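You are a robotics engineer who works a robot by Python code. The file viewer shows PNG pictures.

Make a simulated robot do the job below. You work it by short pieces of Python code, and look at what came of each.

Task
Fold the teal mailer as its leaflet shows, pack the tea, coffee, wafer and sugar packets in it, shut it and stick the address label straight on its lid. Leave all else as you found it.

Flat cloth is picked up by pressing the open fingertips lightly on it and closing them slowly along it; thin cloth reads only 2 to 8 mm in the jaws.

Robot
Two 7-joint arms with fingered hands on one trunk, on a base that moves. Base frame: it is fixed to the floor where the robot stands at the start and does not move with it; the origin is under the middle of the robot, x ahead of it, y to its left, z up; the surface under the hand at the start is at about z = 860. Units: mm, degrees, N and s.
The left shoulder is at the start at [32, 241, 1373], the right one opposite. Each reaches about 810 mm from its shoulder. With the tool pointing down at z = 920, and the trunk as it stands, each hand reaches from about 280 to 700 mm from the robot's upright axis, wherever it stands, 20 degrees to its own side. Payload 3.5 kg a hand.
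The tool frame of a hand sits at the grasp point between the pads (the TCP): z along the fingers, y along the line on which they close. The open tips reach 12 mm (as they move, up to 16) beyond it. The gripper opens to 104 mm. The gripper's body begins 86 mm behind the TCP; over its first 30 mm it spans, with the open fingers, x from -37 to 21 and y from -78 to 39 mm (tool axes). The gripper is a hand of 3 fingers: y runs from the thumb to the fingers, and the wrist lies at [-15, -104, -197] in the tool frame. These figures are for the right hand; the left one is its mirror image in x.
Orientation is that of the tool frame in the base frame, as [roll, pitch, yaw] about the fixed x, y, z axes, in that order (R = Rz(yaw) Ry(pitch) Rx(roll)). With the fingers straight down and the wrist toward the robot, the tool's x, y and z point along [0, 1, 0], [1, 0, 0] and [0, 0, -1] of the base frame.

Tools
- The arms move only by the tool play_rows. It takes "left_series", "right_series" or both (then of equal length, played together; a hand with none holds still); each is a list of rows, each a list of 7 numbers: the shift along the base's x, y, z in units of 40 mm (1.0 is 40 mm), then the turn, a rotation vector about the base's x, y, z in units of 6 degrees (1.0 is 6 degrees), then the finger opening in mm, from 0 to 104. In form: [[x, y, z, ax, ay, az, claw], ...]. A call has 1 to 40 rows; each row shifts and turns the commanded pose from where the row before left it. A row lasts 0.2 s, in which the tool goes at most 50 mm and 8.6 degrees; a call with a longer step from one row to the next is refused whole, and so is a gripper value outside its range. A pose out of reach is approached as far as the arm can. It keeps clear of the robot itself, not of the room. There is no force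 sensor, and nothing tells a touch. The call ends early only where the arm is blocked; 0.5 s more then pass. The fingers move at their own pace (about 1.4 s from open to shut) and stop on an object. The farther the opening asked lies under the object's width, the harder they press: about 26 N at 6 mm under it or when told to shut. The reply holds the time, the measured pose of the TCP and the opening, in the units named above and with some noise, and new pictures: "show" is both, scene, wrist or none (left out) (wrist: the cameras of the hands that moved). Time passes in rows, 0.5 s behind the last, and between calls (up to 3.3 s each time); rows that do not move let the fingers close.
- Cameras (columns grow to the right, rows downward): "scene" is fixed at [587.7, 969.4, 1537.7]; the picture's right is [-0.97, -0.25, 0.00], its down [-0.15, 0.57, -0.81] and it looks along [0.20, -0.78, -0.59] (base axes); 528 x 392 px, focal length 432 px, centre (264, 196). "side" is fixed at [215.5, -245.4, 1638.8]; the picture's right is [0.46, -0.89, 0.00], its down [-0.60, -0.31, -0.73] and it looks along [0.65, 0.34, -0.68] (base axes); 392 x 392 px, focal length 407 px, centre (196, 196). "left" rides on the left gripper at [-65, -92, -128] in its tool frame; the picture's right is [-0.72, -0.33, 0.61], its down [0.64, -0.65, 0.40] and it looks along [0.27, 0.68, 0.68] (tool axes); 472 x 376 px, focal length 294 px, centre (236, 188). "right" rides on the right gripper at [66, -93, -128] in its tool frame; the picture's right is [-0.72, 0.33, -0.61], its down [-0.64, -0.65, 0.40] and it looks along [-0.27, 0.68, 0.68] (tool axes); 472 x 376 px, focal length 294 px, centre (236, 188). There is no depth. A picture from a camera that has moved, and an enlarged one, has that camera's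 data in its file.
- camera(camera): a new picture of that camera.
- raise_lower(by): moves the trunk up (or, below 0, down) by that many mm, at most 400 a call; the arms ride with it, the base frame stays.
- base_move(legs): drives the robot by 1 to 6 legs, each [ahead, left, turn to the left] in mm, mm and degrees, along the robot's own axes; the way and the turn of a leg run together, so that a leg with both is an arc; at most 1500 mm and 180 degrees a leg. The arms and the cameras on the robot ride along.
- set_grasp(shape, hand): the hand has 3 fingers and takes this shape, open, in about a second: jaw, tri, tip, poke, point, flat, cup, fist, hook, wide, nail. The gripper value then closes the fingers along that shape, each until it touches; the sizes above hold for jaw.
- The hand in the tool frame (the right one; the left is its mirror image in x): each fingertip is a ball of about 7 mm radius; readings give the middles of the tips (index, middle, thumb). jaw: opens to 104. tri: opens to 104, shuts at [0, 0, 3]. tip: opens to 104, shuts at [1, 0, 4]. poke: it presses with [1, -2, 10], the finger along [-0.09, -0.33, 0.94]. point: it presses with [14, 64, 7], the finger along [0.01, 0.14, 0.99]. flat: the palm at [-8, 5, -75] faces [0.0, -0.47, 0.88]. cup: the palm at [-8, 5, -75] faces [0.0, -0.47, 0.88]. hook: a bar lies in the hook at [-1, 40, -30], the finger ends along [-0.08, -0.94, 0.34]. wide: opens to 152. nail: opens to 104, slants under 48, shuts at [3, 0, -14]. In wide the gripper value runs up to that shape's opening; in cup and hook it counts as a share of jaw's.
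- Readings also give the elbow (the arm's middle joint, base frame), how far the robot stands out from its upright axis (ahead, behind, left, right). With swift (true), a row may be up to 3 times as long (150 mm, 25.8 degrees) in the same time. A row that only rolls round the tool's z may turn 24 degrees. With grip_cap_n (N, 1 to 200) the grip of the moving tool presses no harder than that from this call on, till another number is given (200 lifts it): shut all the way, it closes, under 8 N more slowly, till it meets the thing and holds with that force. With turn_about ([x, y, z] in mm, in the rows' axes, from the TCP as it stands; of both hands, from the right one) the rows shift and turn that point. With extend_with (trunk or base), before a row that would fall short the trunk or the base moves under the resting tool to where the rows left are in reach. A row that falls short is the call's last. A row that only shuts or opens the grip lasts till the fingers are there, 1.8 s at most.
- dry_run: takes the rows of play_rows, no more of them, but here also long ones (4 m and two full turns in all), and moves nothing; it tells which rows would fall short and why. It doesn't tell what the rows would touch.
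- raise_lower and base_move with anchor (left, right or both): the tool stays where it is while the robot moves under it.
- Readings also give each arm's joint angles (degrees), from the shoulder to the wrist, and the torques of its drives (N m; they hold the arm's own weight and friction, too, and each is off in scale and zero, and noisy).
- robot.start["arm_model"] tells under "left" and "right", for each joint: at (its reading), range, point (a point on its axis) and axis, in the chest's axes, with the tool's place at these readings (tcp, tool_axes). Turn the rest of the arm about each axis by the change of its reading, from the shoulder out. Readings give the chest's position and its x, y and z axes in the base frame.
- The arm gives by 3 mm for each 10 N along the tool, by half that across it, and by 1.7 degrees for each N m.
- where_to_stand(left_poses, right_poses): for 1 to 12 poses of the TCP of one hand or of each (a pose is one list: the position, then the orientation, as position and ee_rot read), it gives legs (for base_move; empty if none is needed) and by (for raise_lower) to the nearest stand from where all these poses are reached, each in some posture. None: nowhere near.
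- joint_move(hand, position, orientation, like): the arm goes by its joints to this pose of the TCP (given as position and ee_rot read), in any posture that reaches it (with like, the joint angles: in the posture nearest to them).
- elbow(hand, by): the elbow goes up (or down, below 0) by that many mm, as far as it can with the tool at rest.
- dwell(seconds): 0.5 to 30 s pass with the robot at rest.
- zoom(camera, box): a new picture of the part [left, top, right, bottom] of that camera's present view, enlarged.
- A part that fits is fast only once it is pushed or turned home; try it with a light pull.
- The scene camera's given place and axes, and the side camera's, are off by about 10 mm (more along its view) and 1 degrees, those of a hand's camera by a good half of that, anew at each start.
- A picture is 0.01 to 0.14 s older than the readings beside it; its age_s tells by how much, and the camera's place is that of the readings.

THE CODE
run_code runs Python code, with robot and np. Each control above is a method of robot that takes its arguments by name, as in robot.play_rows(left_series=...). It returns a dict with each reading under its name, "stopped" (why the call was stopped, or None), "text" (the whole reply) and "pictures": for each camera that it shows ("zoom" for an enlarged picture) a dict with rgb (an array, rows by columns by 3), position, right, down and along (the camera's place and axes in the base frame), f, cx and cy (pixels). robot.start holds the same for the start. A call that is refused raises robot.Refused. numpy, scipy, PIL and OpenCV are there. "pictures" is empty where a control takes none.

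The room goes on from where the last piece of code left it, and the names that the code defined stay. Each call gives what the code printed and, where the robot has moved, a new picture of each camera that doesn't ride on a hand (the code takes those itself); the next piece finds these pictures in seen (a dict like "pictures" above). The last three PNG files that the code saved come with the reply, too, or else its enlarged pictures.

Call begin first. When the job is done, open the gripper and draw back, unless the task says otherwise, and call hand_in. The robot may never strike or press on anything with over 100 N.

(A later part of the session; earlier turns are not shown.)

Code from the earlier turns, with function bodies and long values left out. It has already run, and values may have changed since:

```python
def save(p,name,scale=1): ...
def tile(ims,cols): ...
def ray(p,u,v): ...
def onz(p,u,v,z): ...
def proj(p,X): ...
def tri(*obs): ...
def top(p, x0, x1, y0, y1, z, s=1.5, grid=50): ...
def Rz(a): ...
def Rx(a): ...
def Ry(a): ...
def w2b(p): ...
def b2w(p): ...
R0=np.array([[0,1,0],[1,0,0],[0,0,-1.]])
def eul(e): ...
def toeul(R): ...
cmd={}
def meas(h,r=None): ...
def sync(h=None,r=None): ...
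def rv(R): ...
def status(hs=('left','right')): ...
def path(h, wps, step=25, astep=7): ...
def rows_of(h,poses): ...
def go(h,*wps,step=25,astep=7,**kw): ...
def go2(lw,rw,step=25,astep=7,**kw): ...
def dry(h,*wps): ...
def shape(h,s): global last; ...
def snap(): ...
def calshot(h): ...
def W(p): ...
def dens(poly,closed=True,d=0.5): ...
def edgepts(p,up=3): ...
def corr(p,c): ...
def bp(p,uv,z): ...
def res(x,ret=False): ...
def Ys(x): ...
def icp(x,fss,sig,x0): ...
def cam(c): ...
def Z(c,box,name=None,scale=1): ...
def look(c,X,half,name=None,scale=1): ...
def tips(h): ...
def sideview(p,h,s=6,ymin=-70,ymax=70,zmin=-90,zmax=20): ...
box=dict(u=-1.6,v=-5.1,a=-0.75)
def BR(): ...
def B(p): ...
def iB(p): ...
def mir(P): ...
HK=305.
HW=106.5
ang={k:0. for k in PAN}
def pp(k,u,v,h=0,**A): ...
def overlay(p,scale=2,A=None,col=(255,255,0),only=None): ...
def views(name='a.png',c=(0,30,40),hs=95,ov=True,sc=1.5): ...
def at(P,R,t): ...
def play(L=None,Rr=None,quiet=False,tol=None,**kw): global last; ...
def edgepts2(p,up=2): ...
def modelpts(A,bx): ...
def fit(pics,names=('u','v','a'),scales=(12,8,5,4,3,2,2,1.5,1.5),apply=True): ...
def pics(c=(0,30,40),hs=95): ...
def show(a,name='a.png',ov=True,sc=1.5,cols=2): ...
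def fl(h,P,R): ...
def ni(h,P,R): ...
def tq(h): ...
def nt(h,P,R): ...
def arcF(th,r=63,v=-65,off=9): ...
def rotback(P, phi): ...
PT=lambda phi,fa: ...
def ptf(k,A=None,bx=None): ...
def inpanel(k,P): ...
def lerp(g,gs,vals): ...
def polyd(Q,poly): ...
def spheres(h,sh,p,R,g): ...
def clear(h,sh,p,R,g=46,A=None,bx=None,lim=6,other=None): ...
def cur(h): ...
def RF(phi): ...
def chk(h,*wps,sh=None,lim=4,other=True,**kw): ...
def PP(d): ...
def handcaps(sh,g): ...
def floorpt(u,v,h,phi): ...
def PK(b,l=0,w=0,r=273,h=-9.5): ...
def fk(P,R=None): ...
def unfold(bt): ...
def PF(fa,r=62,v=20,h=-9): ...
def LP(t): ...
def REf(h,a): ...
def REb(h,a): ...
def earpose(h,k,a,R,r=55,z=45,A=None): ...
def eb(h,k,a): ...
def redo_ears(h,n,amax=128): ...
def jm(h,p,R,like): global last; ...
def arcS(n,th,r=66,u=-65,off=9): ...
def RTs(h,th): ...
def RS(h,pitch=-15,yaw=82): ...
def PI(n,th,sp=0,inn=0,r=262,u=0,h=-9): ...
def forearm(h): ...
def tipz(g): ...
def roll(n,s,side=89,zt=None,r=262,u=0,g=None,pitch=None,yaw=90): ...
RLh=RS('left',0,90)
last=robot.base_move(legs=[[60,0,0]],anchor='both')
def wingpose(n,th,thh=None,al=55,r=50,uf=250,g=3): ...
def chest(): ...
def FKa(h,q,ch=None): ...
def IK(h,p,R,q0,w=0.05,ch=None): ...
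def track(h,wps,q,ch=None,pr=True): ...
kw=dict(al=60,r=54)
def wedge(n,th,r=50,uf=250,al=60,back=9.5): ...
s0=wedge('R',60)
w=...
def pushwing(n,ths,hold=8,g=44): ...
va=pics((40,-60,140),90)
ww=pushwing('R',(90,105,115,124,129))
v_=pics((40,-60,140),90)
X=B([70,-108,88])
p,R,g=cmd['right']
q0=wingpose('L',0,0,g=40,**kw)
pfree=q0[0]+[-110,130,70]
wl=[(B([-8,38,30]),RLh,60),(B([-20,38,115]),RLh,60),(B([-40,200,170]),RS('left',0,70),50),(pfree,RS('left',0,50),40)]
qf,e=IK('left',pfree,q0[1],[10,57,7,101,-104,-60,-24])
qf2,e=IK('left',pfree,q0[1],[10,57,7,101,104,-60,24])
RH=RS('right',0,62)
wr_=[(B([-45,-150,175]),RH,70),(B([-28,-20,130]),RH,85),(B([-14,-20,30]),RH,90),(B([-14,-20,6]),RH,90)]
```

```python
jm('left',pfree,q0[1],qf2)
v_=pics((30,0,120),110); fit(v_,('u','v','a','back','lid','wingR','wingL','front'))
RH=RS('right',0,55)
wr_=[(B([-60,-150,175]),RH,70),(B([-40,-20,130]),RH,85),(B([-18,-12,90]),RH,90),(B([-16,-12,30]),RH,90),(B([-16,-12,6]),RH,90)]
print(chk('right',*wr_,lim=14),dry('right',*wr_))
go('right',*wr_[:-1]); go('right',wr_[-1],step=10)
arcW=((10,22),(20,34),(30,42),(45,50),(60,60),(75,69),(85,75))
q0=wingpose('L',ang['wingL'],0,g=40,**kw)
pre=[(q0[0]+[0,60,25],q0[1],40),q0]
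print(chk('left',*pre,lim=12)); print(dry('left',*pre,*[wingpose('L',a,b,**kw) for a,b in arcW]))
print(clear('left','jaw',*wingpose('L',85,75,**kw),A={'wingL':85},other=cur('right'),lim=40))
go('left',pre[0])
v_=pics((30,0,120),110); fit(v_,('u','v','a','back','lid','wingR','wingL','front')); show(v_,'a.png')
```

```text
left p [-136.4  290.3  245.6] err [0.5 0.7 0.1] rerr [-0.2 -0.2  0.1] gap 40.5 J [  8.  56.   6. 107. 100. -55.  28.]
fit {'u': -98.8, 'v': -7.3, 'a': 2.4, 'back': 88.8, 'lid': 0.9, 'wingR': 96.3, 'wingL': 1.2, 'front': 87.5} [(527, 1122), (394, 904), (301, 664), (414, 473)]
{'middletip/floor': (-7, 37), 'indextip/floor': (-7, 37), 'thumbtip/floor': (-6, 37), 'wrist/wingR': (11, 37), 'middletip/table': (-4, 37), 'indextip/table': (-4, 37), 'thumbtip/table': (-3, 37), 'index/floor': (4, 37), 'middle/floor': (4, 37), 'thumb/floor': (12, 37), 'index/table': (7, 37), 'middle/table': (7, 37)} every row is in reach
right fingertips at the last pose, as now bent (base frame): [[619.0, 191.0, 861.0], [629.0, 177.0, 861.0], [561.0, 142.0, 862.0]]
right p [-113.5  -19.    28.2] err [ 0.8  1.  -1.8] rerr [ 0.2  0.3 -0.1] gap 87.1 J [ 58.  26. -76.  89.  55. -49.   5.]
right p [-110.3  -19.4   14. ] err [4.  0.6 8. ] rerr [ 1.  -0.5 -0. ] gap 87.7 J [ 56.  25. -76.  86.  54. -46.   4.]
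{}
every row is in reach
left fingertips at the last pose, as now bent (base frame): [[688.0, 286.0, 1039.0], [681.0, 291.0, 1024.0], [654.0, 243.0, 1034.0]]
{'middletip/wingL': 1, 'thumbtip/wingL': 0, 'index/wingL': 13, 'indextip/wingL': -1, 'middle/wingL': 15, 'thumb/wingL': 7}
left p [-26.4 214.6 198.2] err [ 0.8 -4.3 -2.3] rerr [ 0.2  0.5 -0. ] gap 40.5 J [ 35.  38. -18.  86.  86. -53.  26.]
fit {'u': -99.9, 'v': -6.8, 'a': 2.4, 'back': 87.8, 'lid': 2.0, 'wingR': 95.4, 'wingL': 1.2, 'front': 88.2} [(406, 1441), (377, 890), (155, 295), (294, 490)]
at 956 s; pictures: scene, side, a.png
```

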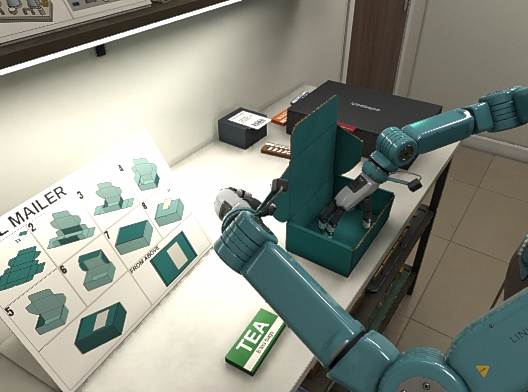

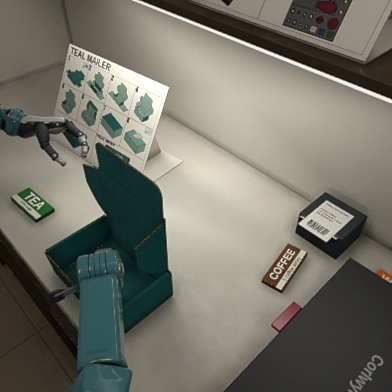

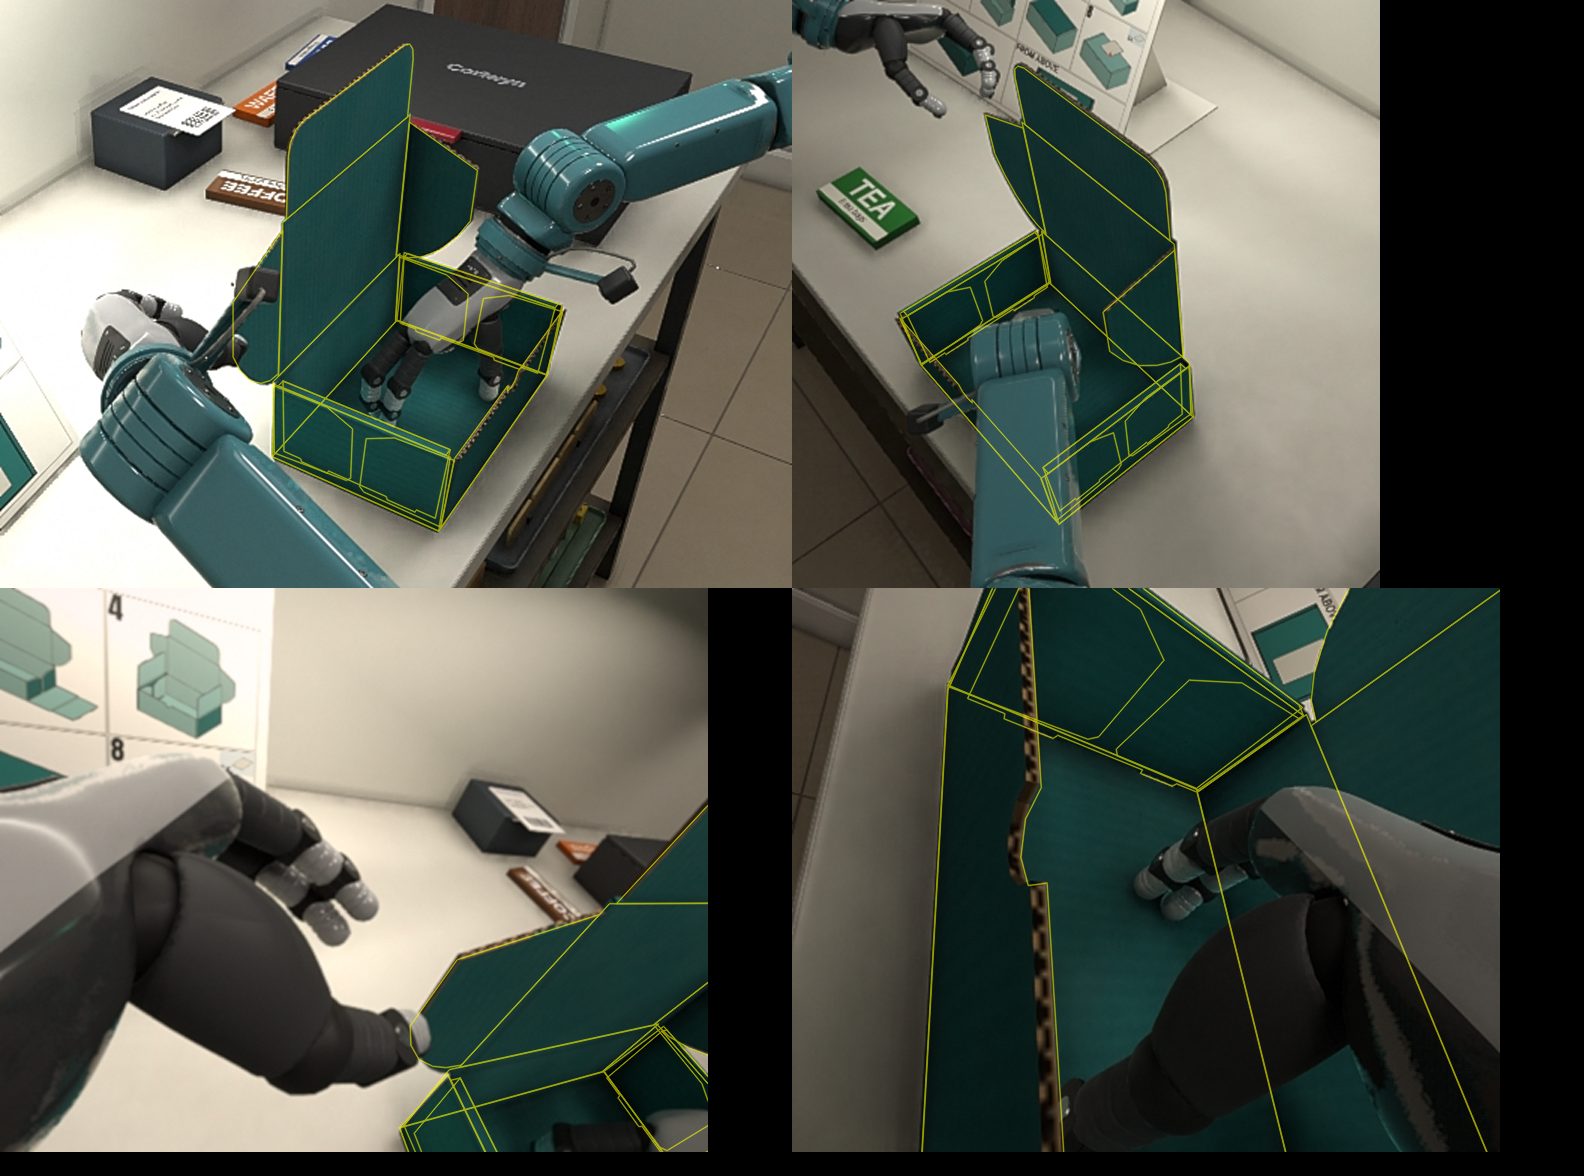

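```python
sync('left')
q0=wingpose('L',ang['wingL'],0,g=40,**kw)
go('left',q0); sync('left'); go('left',q0)
go('left',(q0[0],q0[1],0,1),(q0[0],q0[1],0,2),grip_cap_n=18)
go('left',*[wingpose('L',a,b,g=0,**kw) for a,b in arcW],step=8,astep=6)
q=wingpose('L',85,75,g=0,**kw); go('left',(*q,5))
ang['wingL']=84
va=pics((40,50,140),90); fit(va,('u','v','a','back','lid','wingL'),apply=False); show(va,'b.png')
q=wingpose('L',64,60,g=0,**kw)
go('left',q,(q[0],q[1],44,4),grip_cap_n=200)
go('left',(q[0]-q[1][:,2]*38,q[1],44))
ang['wingL']=60
v_=pics((40,50,140),90); fit(v_,('u','v','a','back','lid','wingL')); show(v_,'a.png')
```

```text
left p [-25.4 161.5 173.6] err [ 1.5  2.  -1.8] rerr [ 0.1 -0.3  0.1] gap 40.5 J [ 33.  33. -22.  88.  78. -48.  30.]
left p [-27.1 160.1 175.8] err [-0.2  0.6  0.4] rerr [-0.2  0.1  0. ] gap 40.5 J [ 33.  33. -22.  88.  78. -48.  31.]
left p [-27.5 159.8 175.8] err [-0.6  0.3  0.4] rerr [-0.1  0.1  0.1] gap 0.0 J [ 33.  33. -22.  89.  78. -48.  31.]
left p [-83.5 109.3 179.2] err [-3.5  3.3  3.5] rerr [ 0.1 -0.4  0.2] gap 0.0 J [ 19.   1. -42. 113. -50. -91. 125.]
left p [-83.7 108.7 179.5] err [-3.8  2.6  3.8] rerr [ 0.1 -0.4  0.3] gap 0.0 J [ 19.   1. -42. 113. -50. -91. 125.]
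fit {'u': -101.8, 'v': -6.0, 'a': 3.4, 'back': 90.2, 'lid': -1.9, 'wingL': 81.1} [(499, 1260), (428, 904), (215, 807), (347, 549)]
left p [-77.2 127.1 180. ] err [-2.   1.3  4.4] rerr [-0.2 -0.1  0.1] gap 43.7 J [ 18.  14. -38. 122. -31. -80. 120.]
left p [-108.   143.5  198.2] err [-3.7  2.3  3.4] rerr [-0.2 -0.1  0.1] gap 43.8 J [ 15.  17. -37. 131. -30. -85. 117.]
fit {'u': -101.3, 'v': -5.7, 'a': 3.5, 'back': 90.3, 'lid': -1.2, 'wingL': 54.3} [(515, 1354), (465, 982), (159, 642), (266, 403)]
at 970 s; pictures: scene, side, b.png, a.png
```

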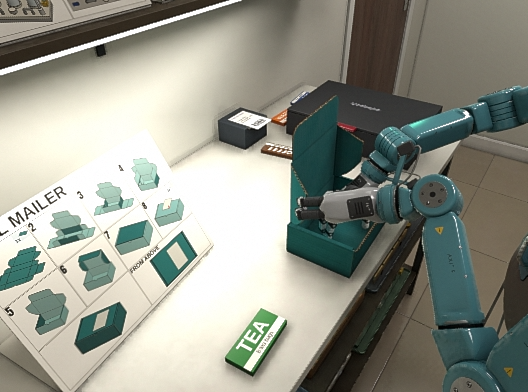

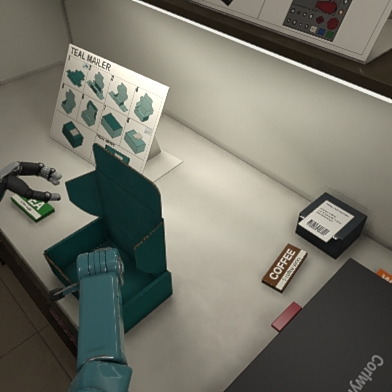

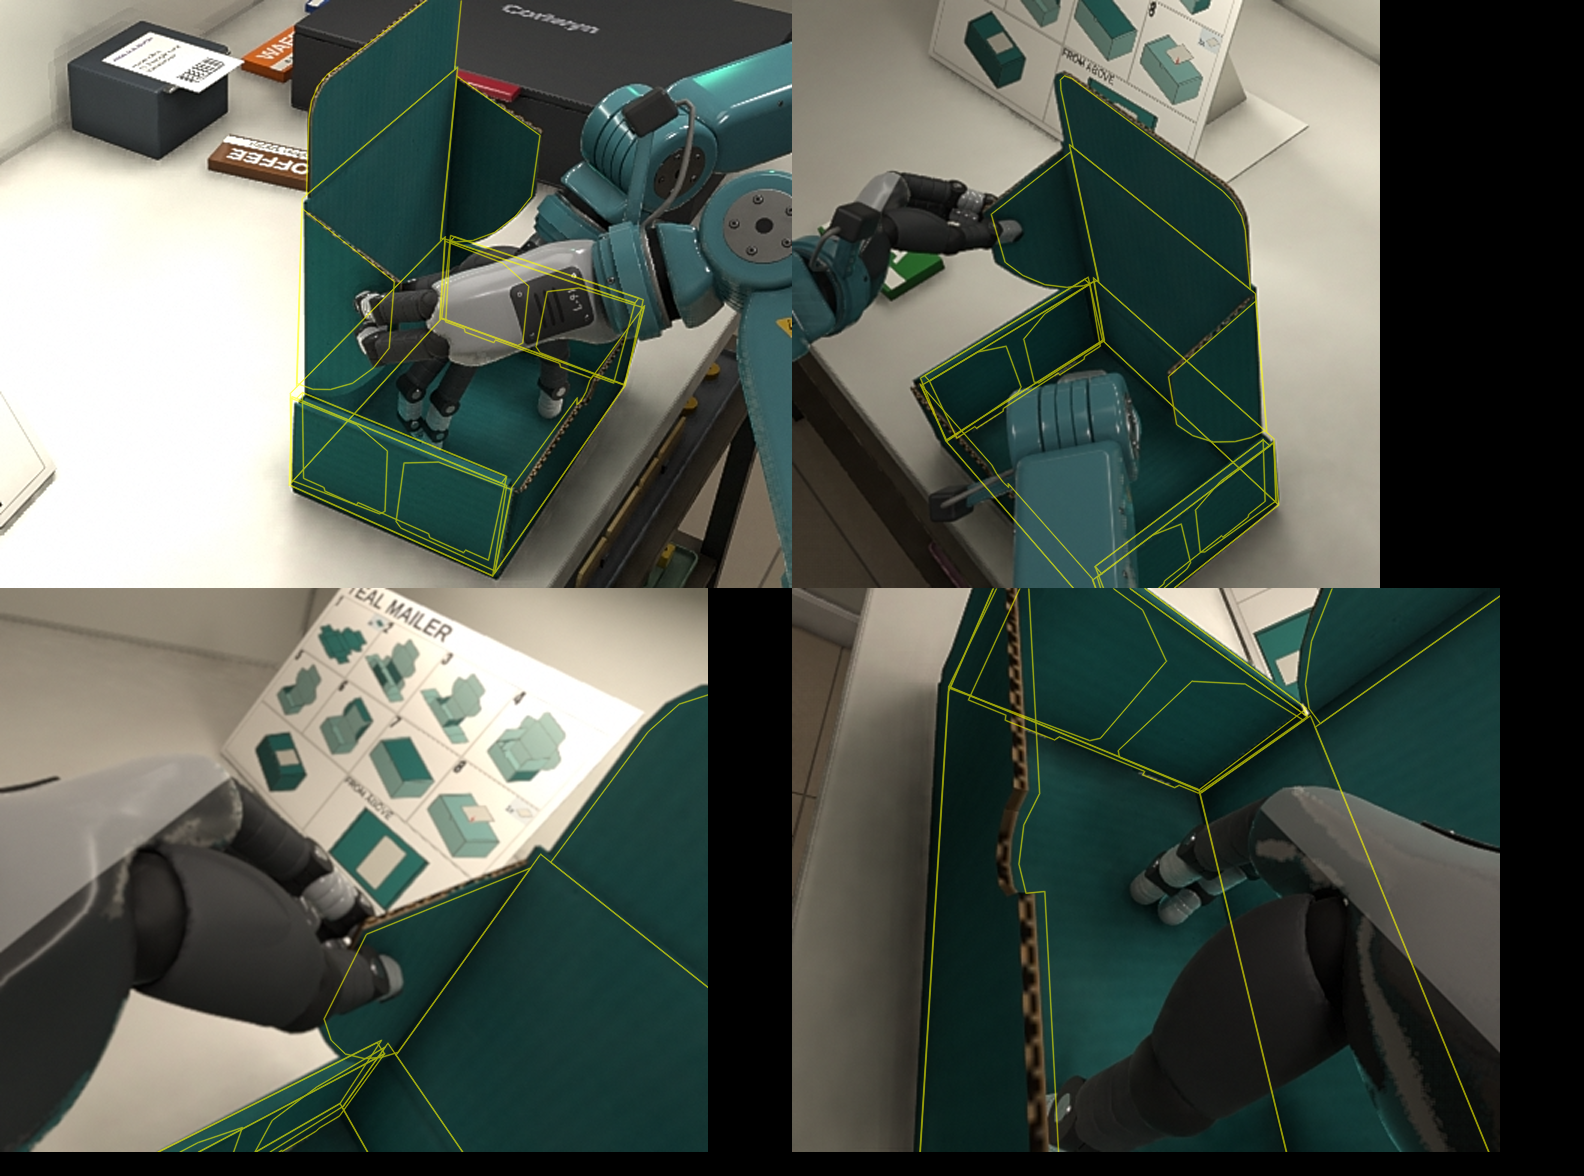

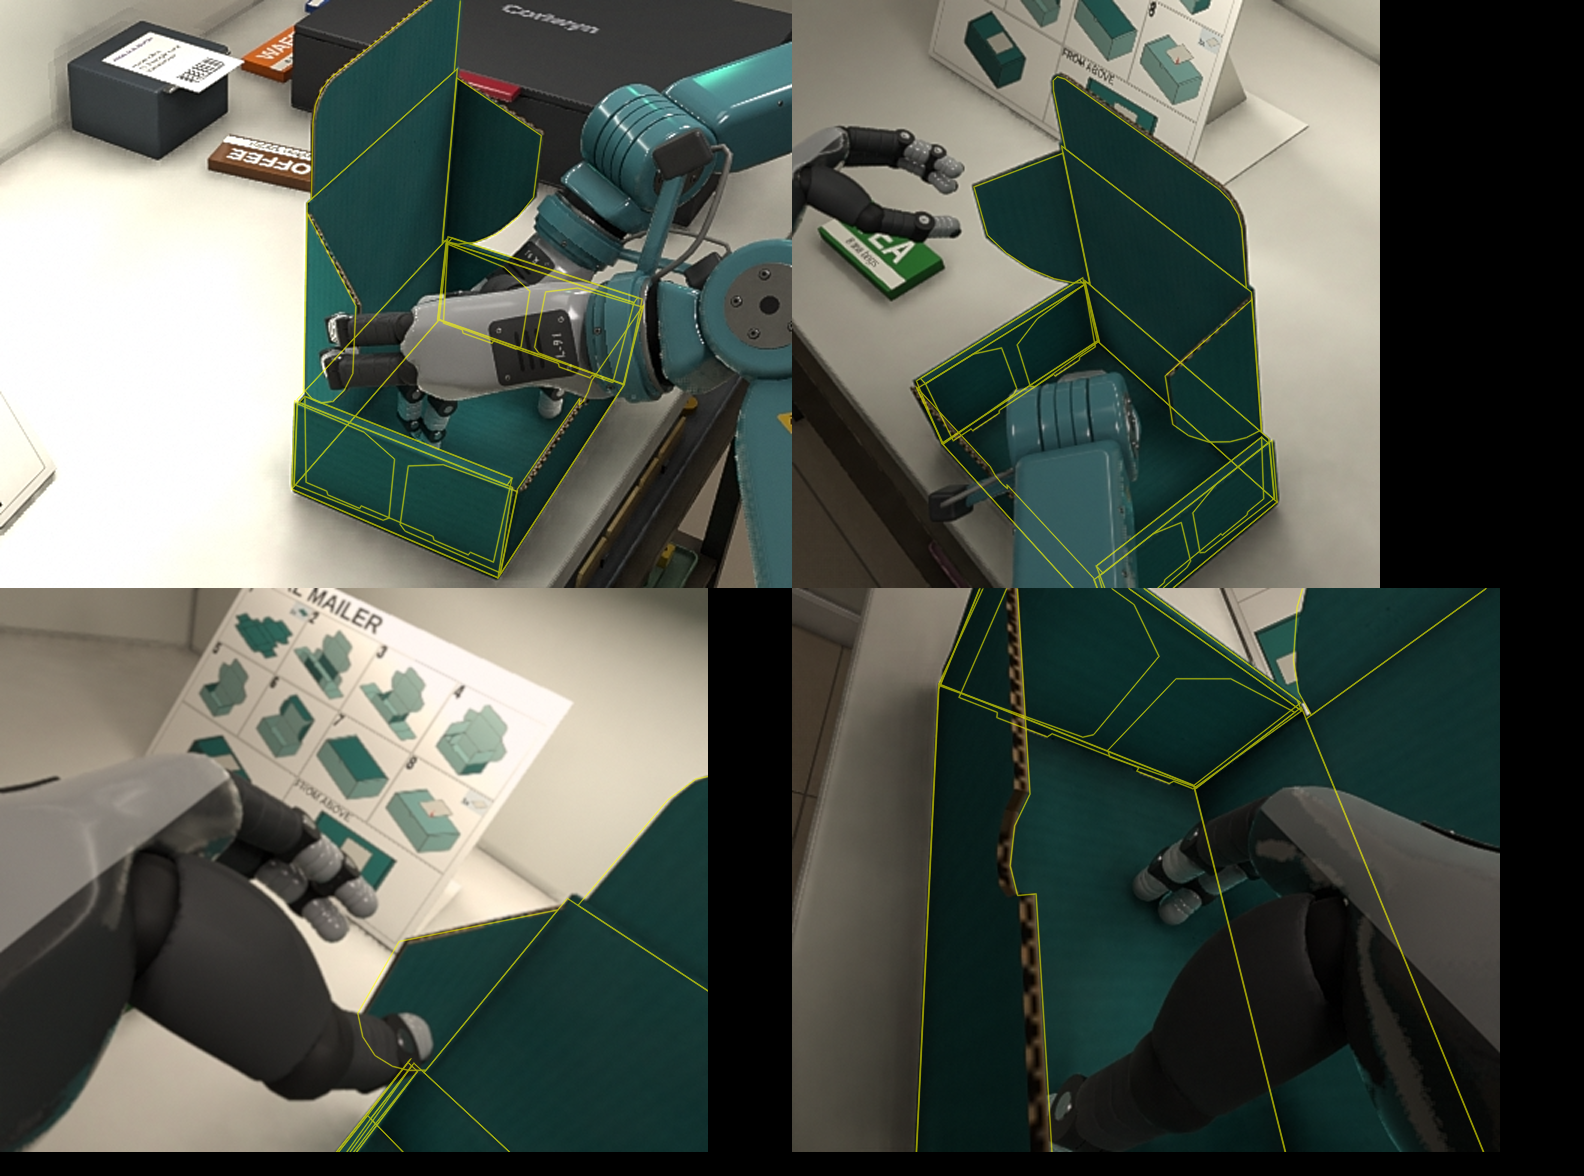

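```python
def wedge2(n,th,g=44,uf=250,al=60,r=None):
    sg=1 if n=='L' else -1; t=np.radians(th)
    if r is None: r=min((g+14-9.5+8.5*np.cos(t))/np.sin(t),50) if th<90 else (g+14-9.5+8.5*np.cos(t))/np.sin(t)
    Pt=pp('wing'+n,uf,sg*(HW+r),-8.5,**{'wing'+n:th})
    R=BR()@Ry(90-ang['back']-ang['lid'])@Rx(-sg*al)@R0
    return (at(Pt,R,[0,-g/2-7,3.5]),R,g)
sync('left')
box.update(u=-100.8,v=-6.0,a=3.3); ang.update(back=89.3,lid=0)
s0=wedge2('L',42)
w=[(s0[0]+[-60,65,25],wingpose('L',0,30,al=60)[1],50),(s0[0]+[-5,60,25],s0[1],44),(s0[0]+[0,15,5],s0[1],44)]
print(chk('left',*w,s0,lim=12))
ww=[wedge2('L',t) for t in (55,65,75,90,105,115,126)]
print(dry('left',*w,s0,*ww))
go('left',*w); sync('left')
go('left',s0,*ww,(*ww[-1],8),step=8)
ang['wingL']=124
va=pics((40,50,140),90); fit(va,('u','v','a','back','lid','wingL')); show(va,'b.png')
go('left',*ww[::-1][1:],step=12)
ang['wingL']=90
v_=pics((40,50,140),90); fit(v_,('u','v','a','back','lid','wingL')); show(v_,'a.png')
```

```text
{'thumbtip/wingL': (10, 18)}
every row is in reach
left fingertips at the last pose, as now bent (base frame): [[717.0, 217.0, 1039.0], [720.0, 225.0, 1025.0], [662.0, 239.0, 1035.0]]
left p [-28.  163.1 179.8] err [ 0.3 -2.7 -0.9] rerr [ 0.  -0.2 -0.6] gap 44.5 J [ 48.  48. -51.  89.  95. -29.  34.]
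left p [-47.8  84.9 176.6] err [-2.1  2.8  0.6] rerr [ 0.  -0.2  0.4] gap 44.5 J [ 47.  43. -55.  98.  63. -27.  65.]
fit {'u': -101.1, 'v': -5.3, 'a': 3.8, 'back': 90.8, 'lid': 0.7, 'wingL': 126.4} [(530, 1284), (370, 1093), (242, 458), (268, 523)]
left p [-37.2 146.4 176. ] err [-0.5  3.3  0.2] rerr [-0.1 -0.3  0.4] gap 43.9 J [ 48.  49. -55.  94.  86. -26.  44.]
fit {'u': -101.1, 'v': -5.5, 'a': 3.8, 'back': 90.4, 'lid': -1.3, 'wingL': 87.4} [(410, 1063), (419, 1108), (318, 614), (280, 460)]
at 981 s; pictures: scene, side, b.png, a.png
```

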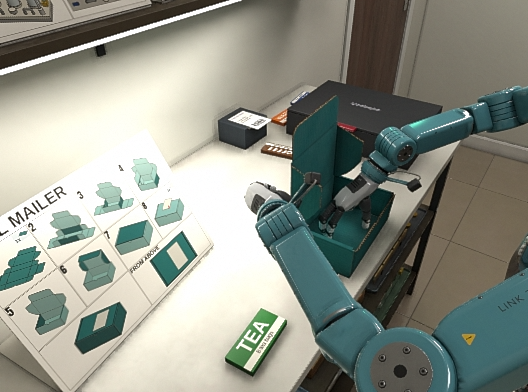

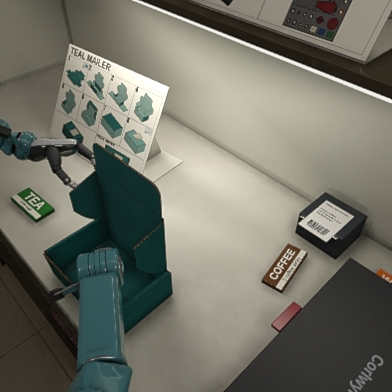

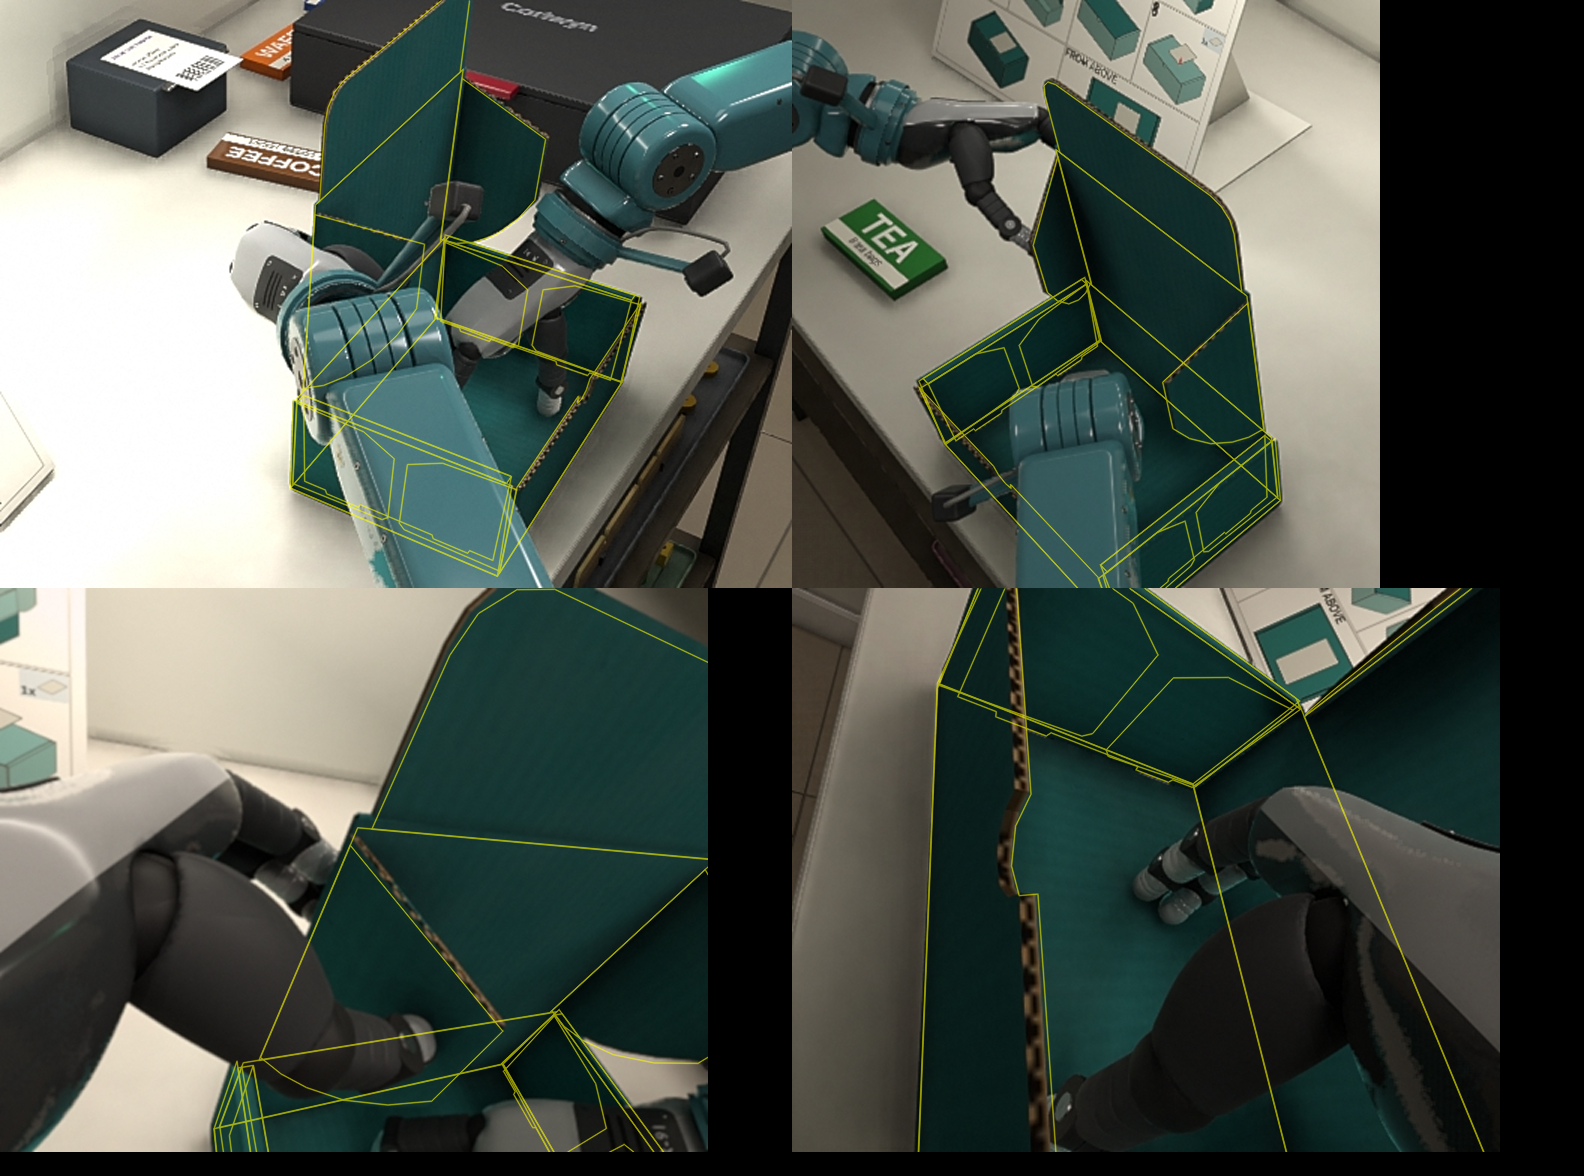

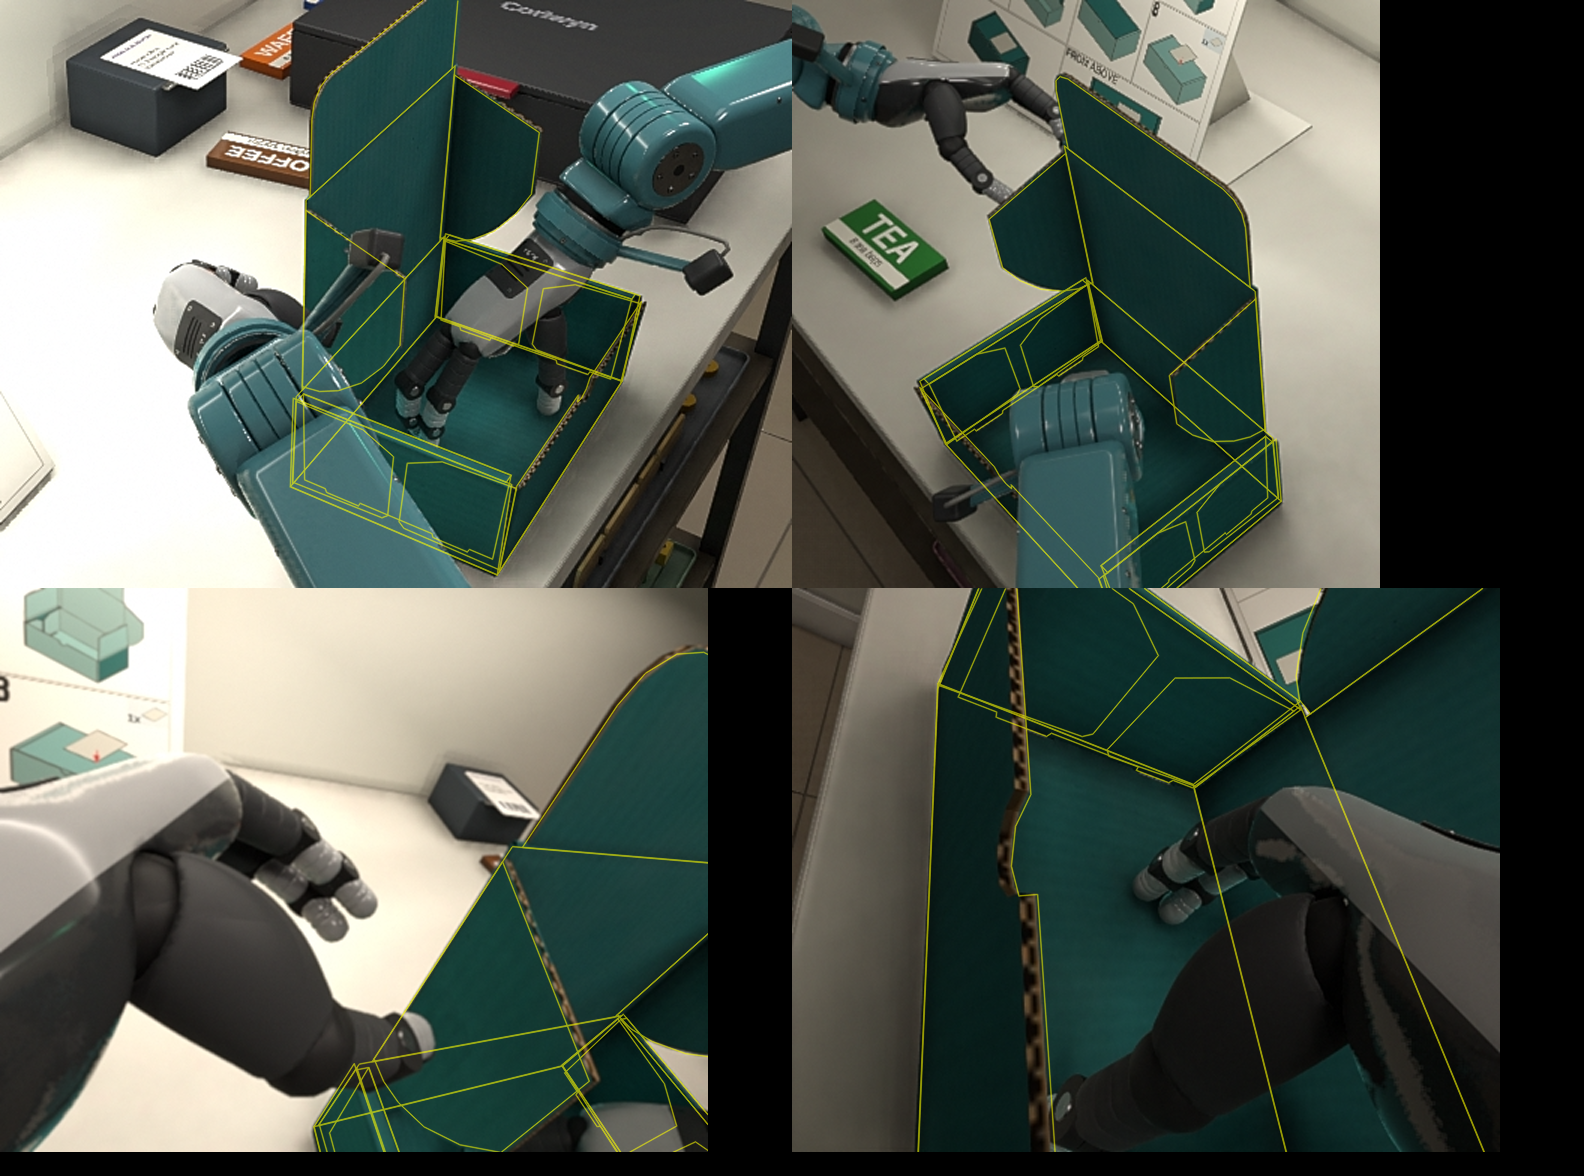

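```python
sync('left')
ww=[wedge2('L',t) for t in (55,75,90,105,115,125)]
go('left',*ww[1:],(*ww[-1],3),*ww[::-1][1:],step=12)
go('left',(ww[0][0]+[-30,50,30],ww[0][1],44))
ang['wingL']=90
v_=pics((40,50,140),90); fit(v_,('u','v','a','back','lid','wingL','wingR','tuck'))
def tuckpose(t,th=None,v=50,r=56,al=25,g=0):
    th=t if th is None else th
    P=pp('tuck',HK+r,v,0,tuck=t)
    R=BR()@Ry(90-ang['back']-ang['lid']-th)@Rx(-al)@R0
    return (at(P,R,[0,0,3]),R,g)
arcT=((8,18),(16,28),(26,36),(40,44),(55,55),(70,66),(82,73),(93,80))
t0=tuckpose(0,0,g=40)
pre=[(t0[0]+[-50,140,20],t0[1],40),(t0[0]+[0,90,40],t0[1],40),(t0[0]-t0[1][:,2]*45,t0[1],40),t0]
print(chk('left',*pre,lim=12)); wt=[tuckpose(a,b) for a,b in arcT]
print(dry('left',*pre,*wt))
for (a,b),x in zip(arcT,wt): print(a,x[0],clear('left','jaw',*x,A={'tuck':a},other=cur('right'),lim=25))
track('left',pre+wt,last['left_joint angles']);
```

```text
left p [-38.6 142.7 176.8] err [ 0.8 -1.3  1. ] rerr [0.3 0.1 0.1] gap 44.2 J [ 51.  50. -58.  94.  86. -24.  47.]
left p [-70.8 194.8 206.4] err [-1.4  0.8  0.6] rerr [ 0.3 -0.   0.1] gap 44.2 J [ 47.  61. -53. 102.  96. -26.  40.]
fit {'u': -101.1, 'v': -5.4, 'a': 3.7, 'back': 90.8, 'lid': -1.1, 'wingL': 89.5, 'wingR': 93.5, 'tuck': 0.9} [(445, 1124), (430, 1068), (249, 543), (283, 468)]
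{}
every row is in reach
left fingertips at the last pose, as now bent (base frame): [[644.0, 205.0, 1116.0], [656.0, 218.0, 1115.0], [638.0, 214.0, 1058.0]]
8 [-35.7  50.2 287.1] {'middletip/tuck': -1, 'thumbtip/tuck': -2, 'index/tuck': 10, 'indextip/tuck': -2, 'middle/tuck': 11, 'thumb/tuck': 11}
16 [-43.8  49.7 285.3] {'middletip/tuck': 0, 'thumbtip/tuck': -2, 'index/tuck': 10, 'indextip/tuck': -2, 'middle/tuck': 11, 'thumb/tuck': 11}
26 [-53.2  49.1 281.6] {'middletip/tuck': -1, 'thumbtip/tuck': -2, 'index/tuck': 10, 'indextip/tuck': -2, 'middle/tuck': 11, 'thumb/tuck': 11}
40 [-65.   48.3 274. ] {'middletip/tuck': -1, 'thumbtip/tuck': -2, 'index/tuck': 11, 'indextip/tuck': -2, 'middle/tuck': 11, 'thumb/tuck': 10}
55 [-75.2  47.7 262.9] {'middletip/tuck': -1, 'thumbtip/tuck': -2, 'index/tuck': 12, 'indextip/tuck': -1, 'middle/tuck': 12, 'thumb/tuck': 8}
70 [-82.3  47.2 249.5] {'middletip/tuck': -2, 'thumbtip/tuck': -2, 'index/tuck': 12, 'indextip/tuck': -1, 'middle/tuck': 11, 'thumb/tuck': 7}
82 [-85.3  47.  237.9] {'middletip/tuck': -2, 'thumbtip/tuck': -2, 'index/tuck': 12, 'indextip/tuck': -1, 'middle/tuck': 11, 'thumb/tuck': 6}
93 [-85.9  47.  226.8] {'middletip/tuck': -3, 'thumbtip/tuck': -2, 'index/tuck': 13, 'indextip/tuck': -1, 'middle/tuck': 11, 'thumb/tuck': 5}
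[ 78.  54. -58. 111.  69. -71.  64.] 0.1 elbow [-368.  471.  384.]
[ 84.  41. -61.  98.  66. -74.  64.] 0.0 elbow [-315.  419.  393.]
[ 86.  31. -64.  96.  60. -76.  72.] 0.0 elbow [-286.  373.  397.]
[ 82.  29. -66.  96.  55. -73.  74.] 0.0 elbow [-284.  364.  376.]
[ 75.  33. -68. 112.  32. -69.  83.] 0.1 elbow [-302.  385.  347.]
[ 70.  35. -69. 118.  16. -68.  87.] 0.0 elbow [-314.  393.  327.]
[ 66.  36. -71. 122.   2. -67.  90.] 0.0 elbow [-325.  397.  308.]
[ 60.  37. -73. 124. -13. -66.  93.] 0.0 elbow [-340.  400.  287.]
[ 54.  37. -77. 123. -35. -63.  99.] 0.0 elbow [-358.  401.  262.]
[ 49.  37. -81. 118. -57. -61. 109.] 0.1 elbow [-372.  398.  245.]
[ 47.  36. -84. 112. -70. -63. 116.] 0.0 elbow [-376.  393.  236.]
[ 47.  34. -87. 105. -82. -66. 123.] 0.0 elbow [-376.  384.  229.]
at 986 s; pictures: scene, side, 1035_zoom.png, 1036_zoom.png
```

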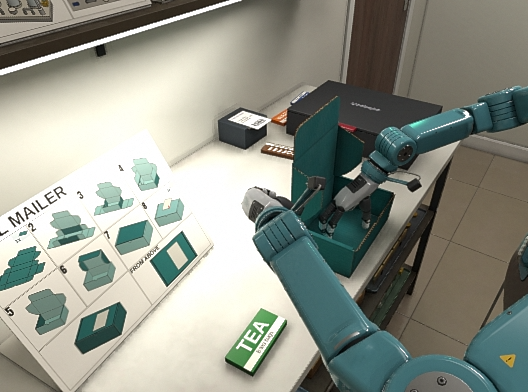

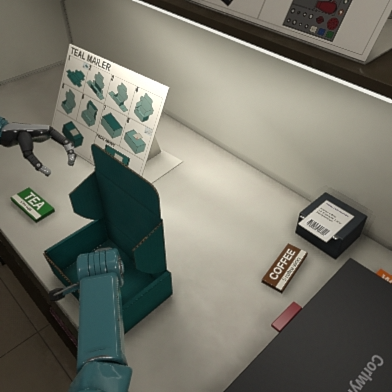

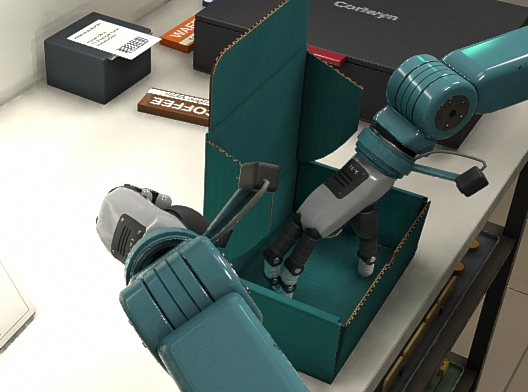

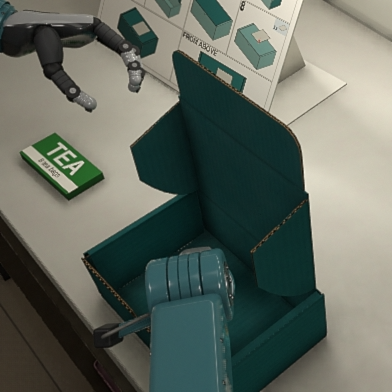

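```python
sync('left')
go('left',*pre[:3]); sync('left'); go('left',t0,step=12)
go('left',(t0[0],t0[1],0,1),(t0[0],t0[1],0,2),grip_cap_n=18)
go('left',*wt[:5],step=7,astep=6)
a0=dict(ang); ang['tuck']=54
v_=pics((40,20,170),100); fit(v_,('u','v','a','back','lid','tuck')); show(v_,'a.png')
```

```text
left p [-27.5  67.9 331. ] err [ 0.6 -1.8  2.5] rerr [0.1 0.4 0.1] gap 41.3 J [ 87.  31. -65.  96.  61. -76.  72.]
left p [-27.5  50.1 285.9] err [-0.3 -0.7 -1.8] rerr [-0.4 -0.  -0.1] gap 41.3 J [ 82.  29. -67.  97.  55. -72.  75.]
left p [-27.4  50.5 285.7] err [-0.3 -0.2 -2. ] rerr [-0.4 -0.   0. ] gap 0.0 J [ 82.  29. -67.  97.  55. -72.  75.]
left p [-76.   47.1 267.7] err [-0.8 -0.5  4.8] rerr [-0.3 -0.3 -0.2] gap 0.0 J [ 56.  38. -79. 124. -34. -64. 101.]
fit {'u': -101.3, 'v': -5.5, 'a': 3.7, 'back': 91.1, 'lid': 2.0, 'tuck': 41.0} [(413, 1440), (301, 1034), (0, 30), (265, 404)]
at 995 s; pictures: scene, side, a.png
```

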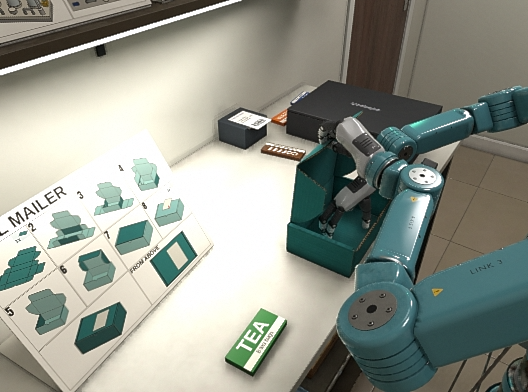

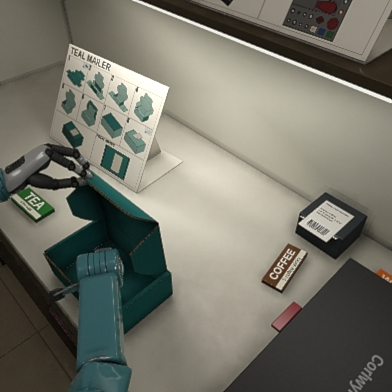

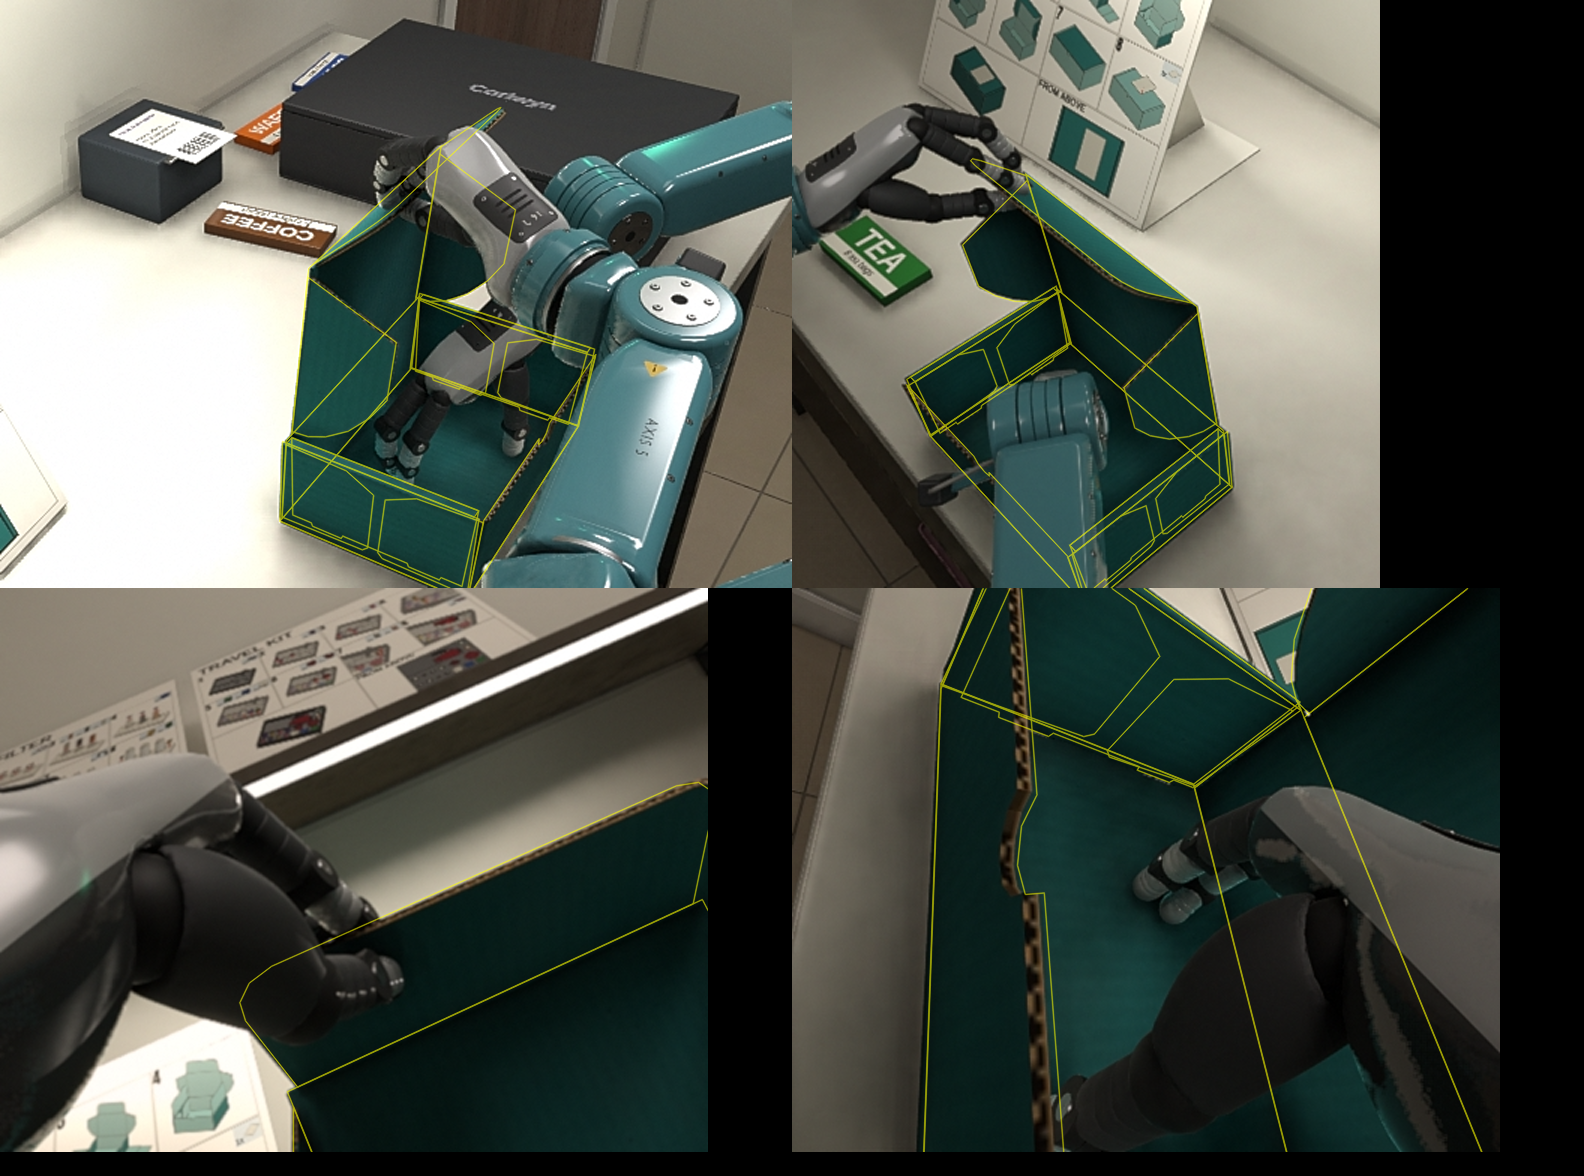

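```python
go('left',*wt[5:],step=7,astep=6)
ang['tuck']=85
va=pics((40,20,170),100); fit(va,('u','v','a','back','lid','tuck')); show(va,'b.png'); tk=ang['tuck']
go('left',wt[6],wt[5],step=10)
p,R,g=cmd['left']
go('left',(p,R,44,4),grip_cap_n=200)
go('left',(p-R@Rx(25)[:,2]*0+[-35,0,10],R,44))
ang['tuck']=60
v_=pics((40,20,170),100); fit(v_,('u','v','a','back','lid','tuck')); show(v_,'a.png')
```

```text
left p [-84.9  46.1 229.6] err [ 1.  -0.9  2.8] rerr [-0.2 -0.7 -0.3] gap 0.0 J [ 46.  34. -86. 105. -83. -65. 124.]
fit {'u': -101.5, 'v': -5.4, 'a': 3.7, 'back': 90.5, 'lid': 0.4, 'tuck': 89.4} [(400, 1157), (263, 854), (0, 17), (306, 541)]
left p [-81.5  45.7 248.6] err [ 0.8 -1.5 -0.9] rerr [ 0.1 -0.2 -0.2] gap 0.0 J [ 49.  37. -80. 118. -57. -61. 109.]
left p [-81.8  47.5 247.8] err [ 0.5  0.3 -1.7] rerr [ 0.1 -0.2 -0.5] gap 42.5 J [ 49.  37. -80. 118. -57. -61. 109.]
left p [-114.7   49.5  257. ] err [ 2.6  2.3 -2.5] rerr [ 0.1 -0.2 -0.3] gap 42.6 J [ 47.  39. -82. 125. -58. -65. 105.]
fit {'u': -101.7, 'v': -5.7, 'a': 3.5, 'back': 90.5, 'lid': -0.1, 'tuck': 57.9} [(413, 1483), (292, 909), (33, 102), (343, 641)]
at 1002 s; pictures: scene, side, b.png, a.png
```

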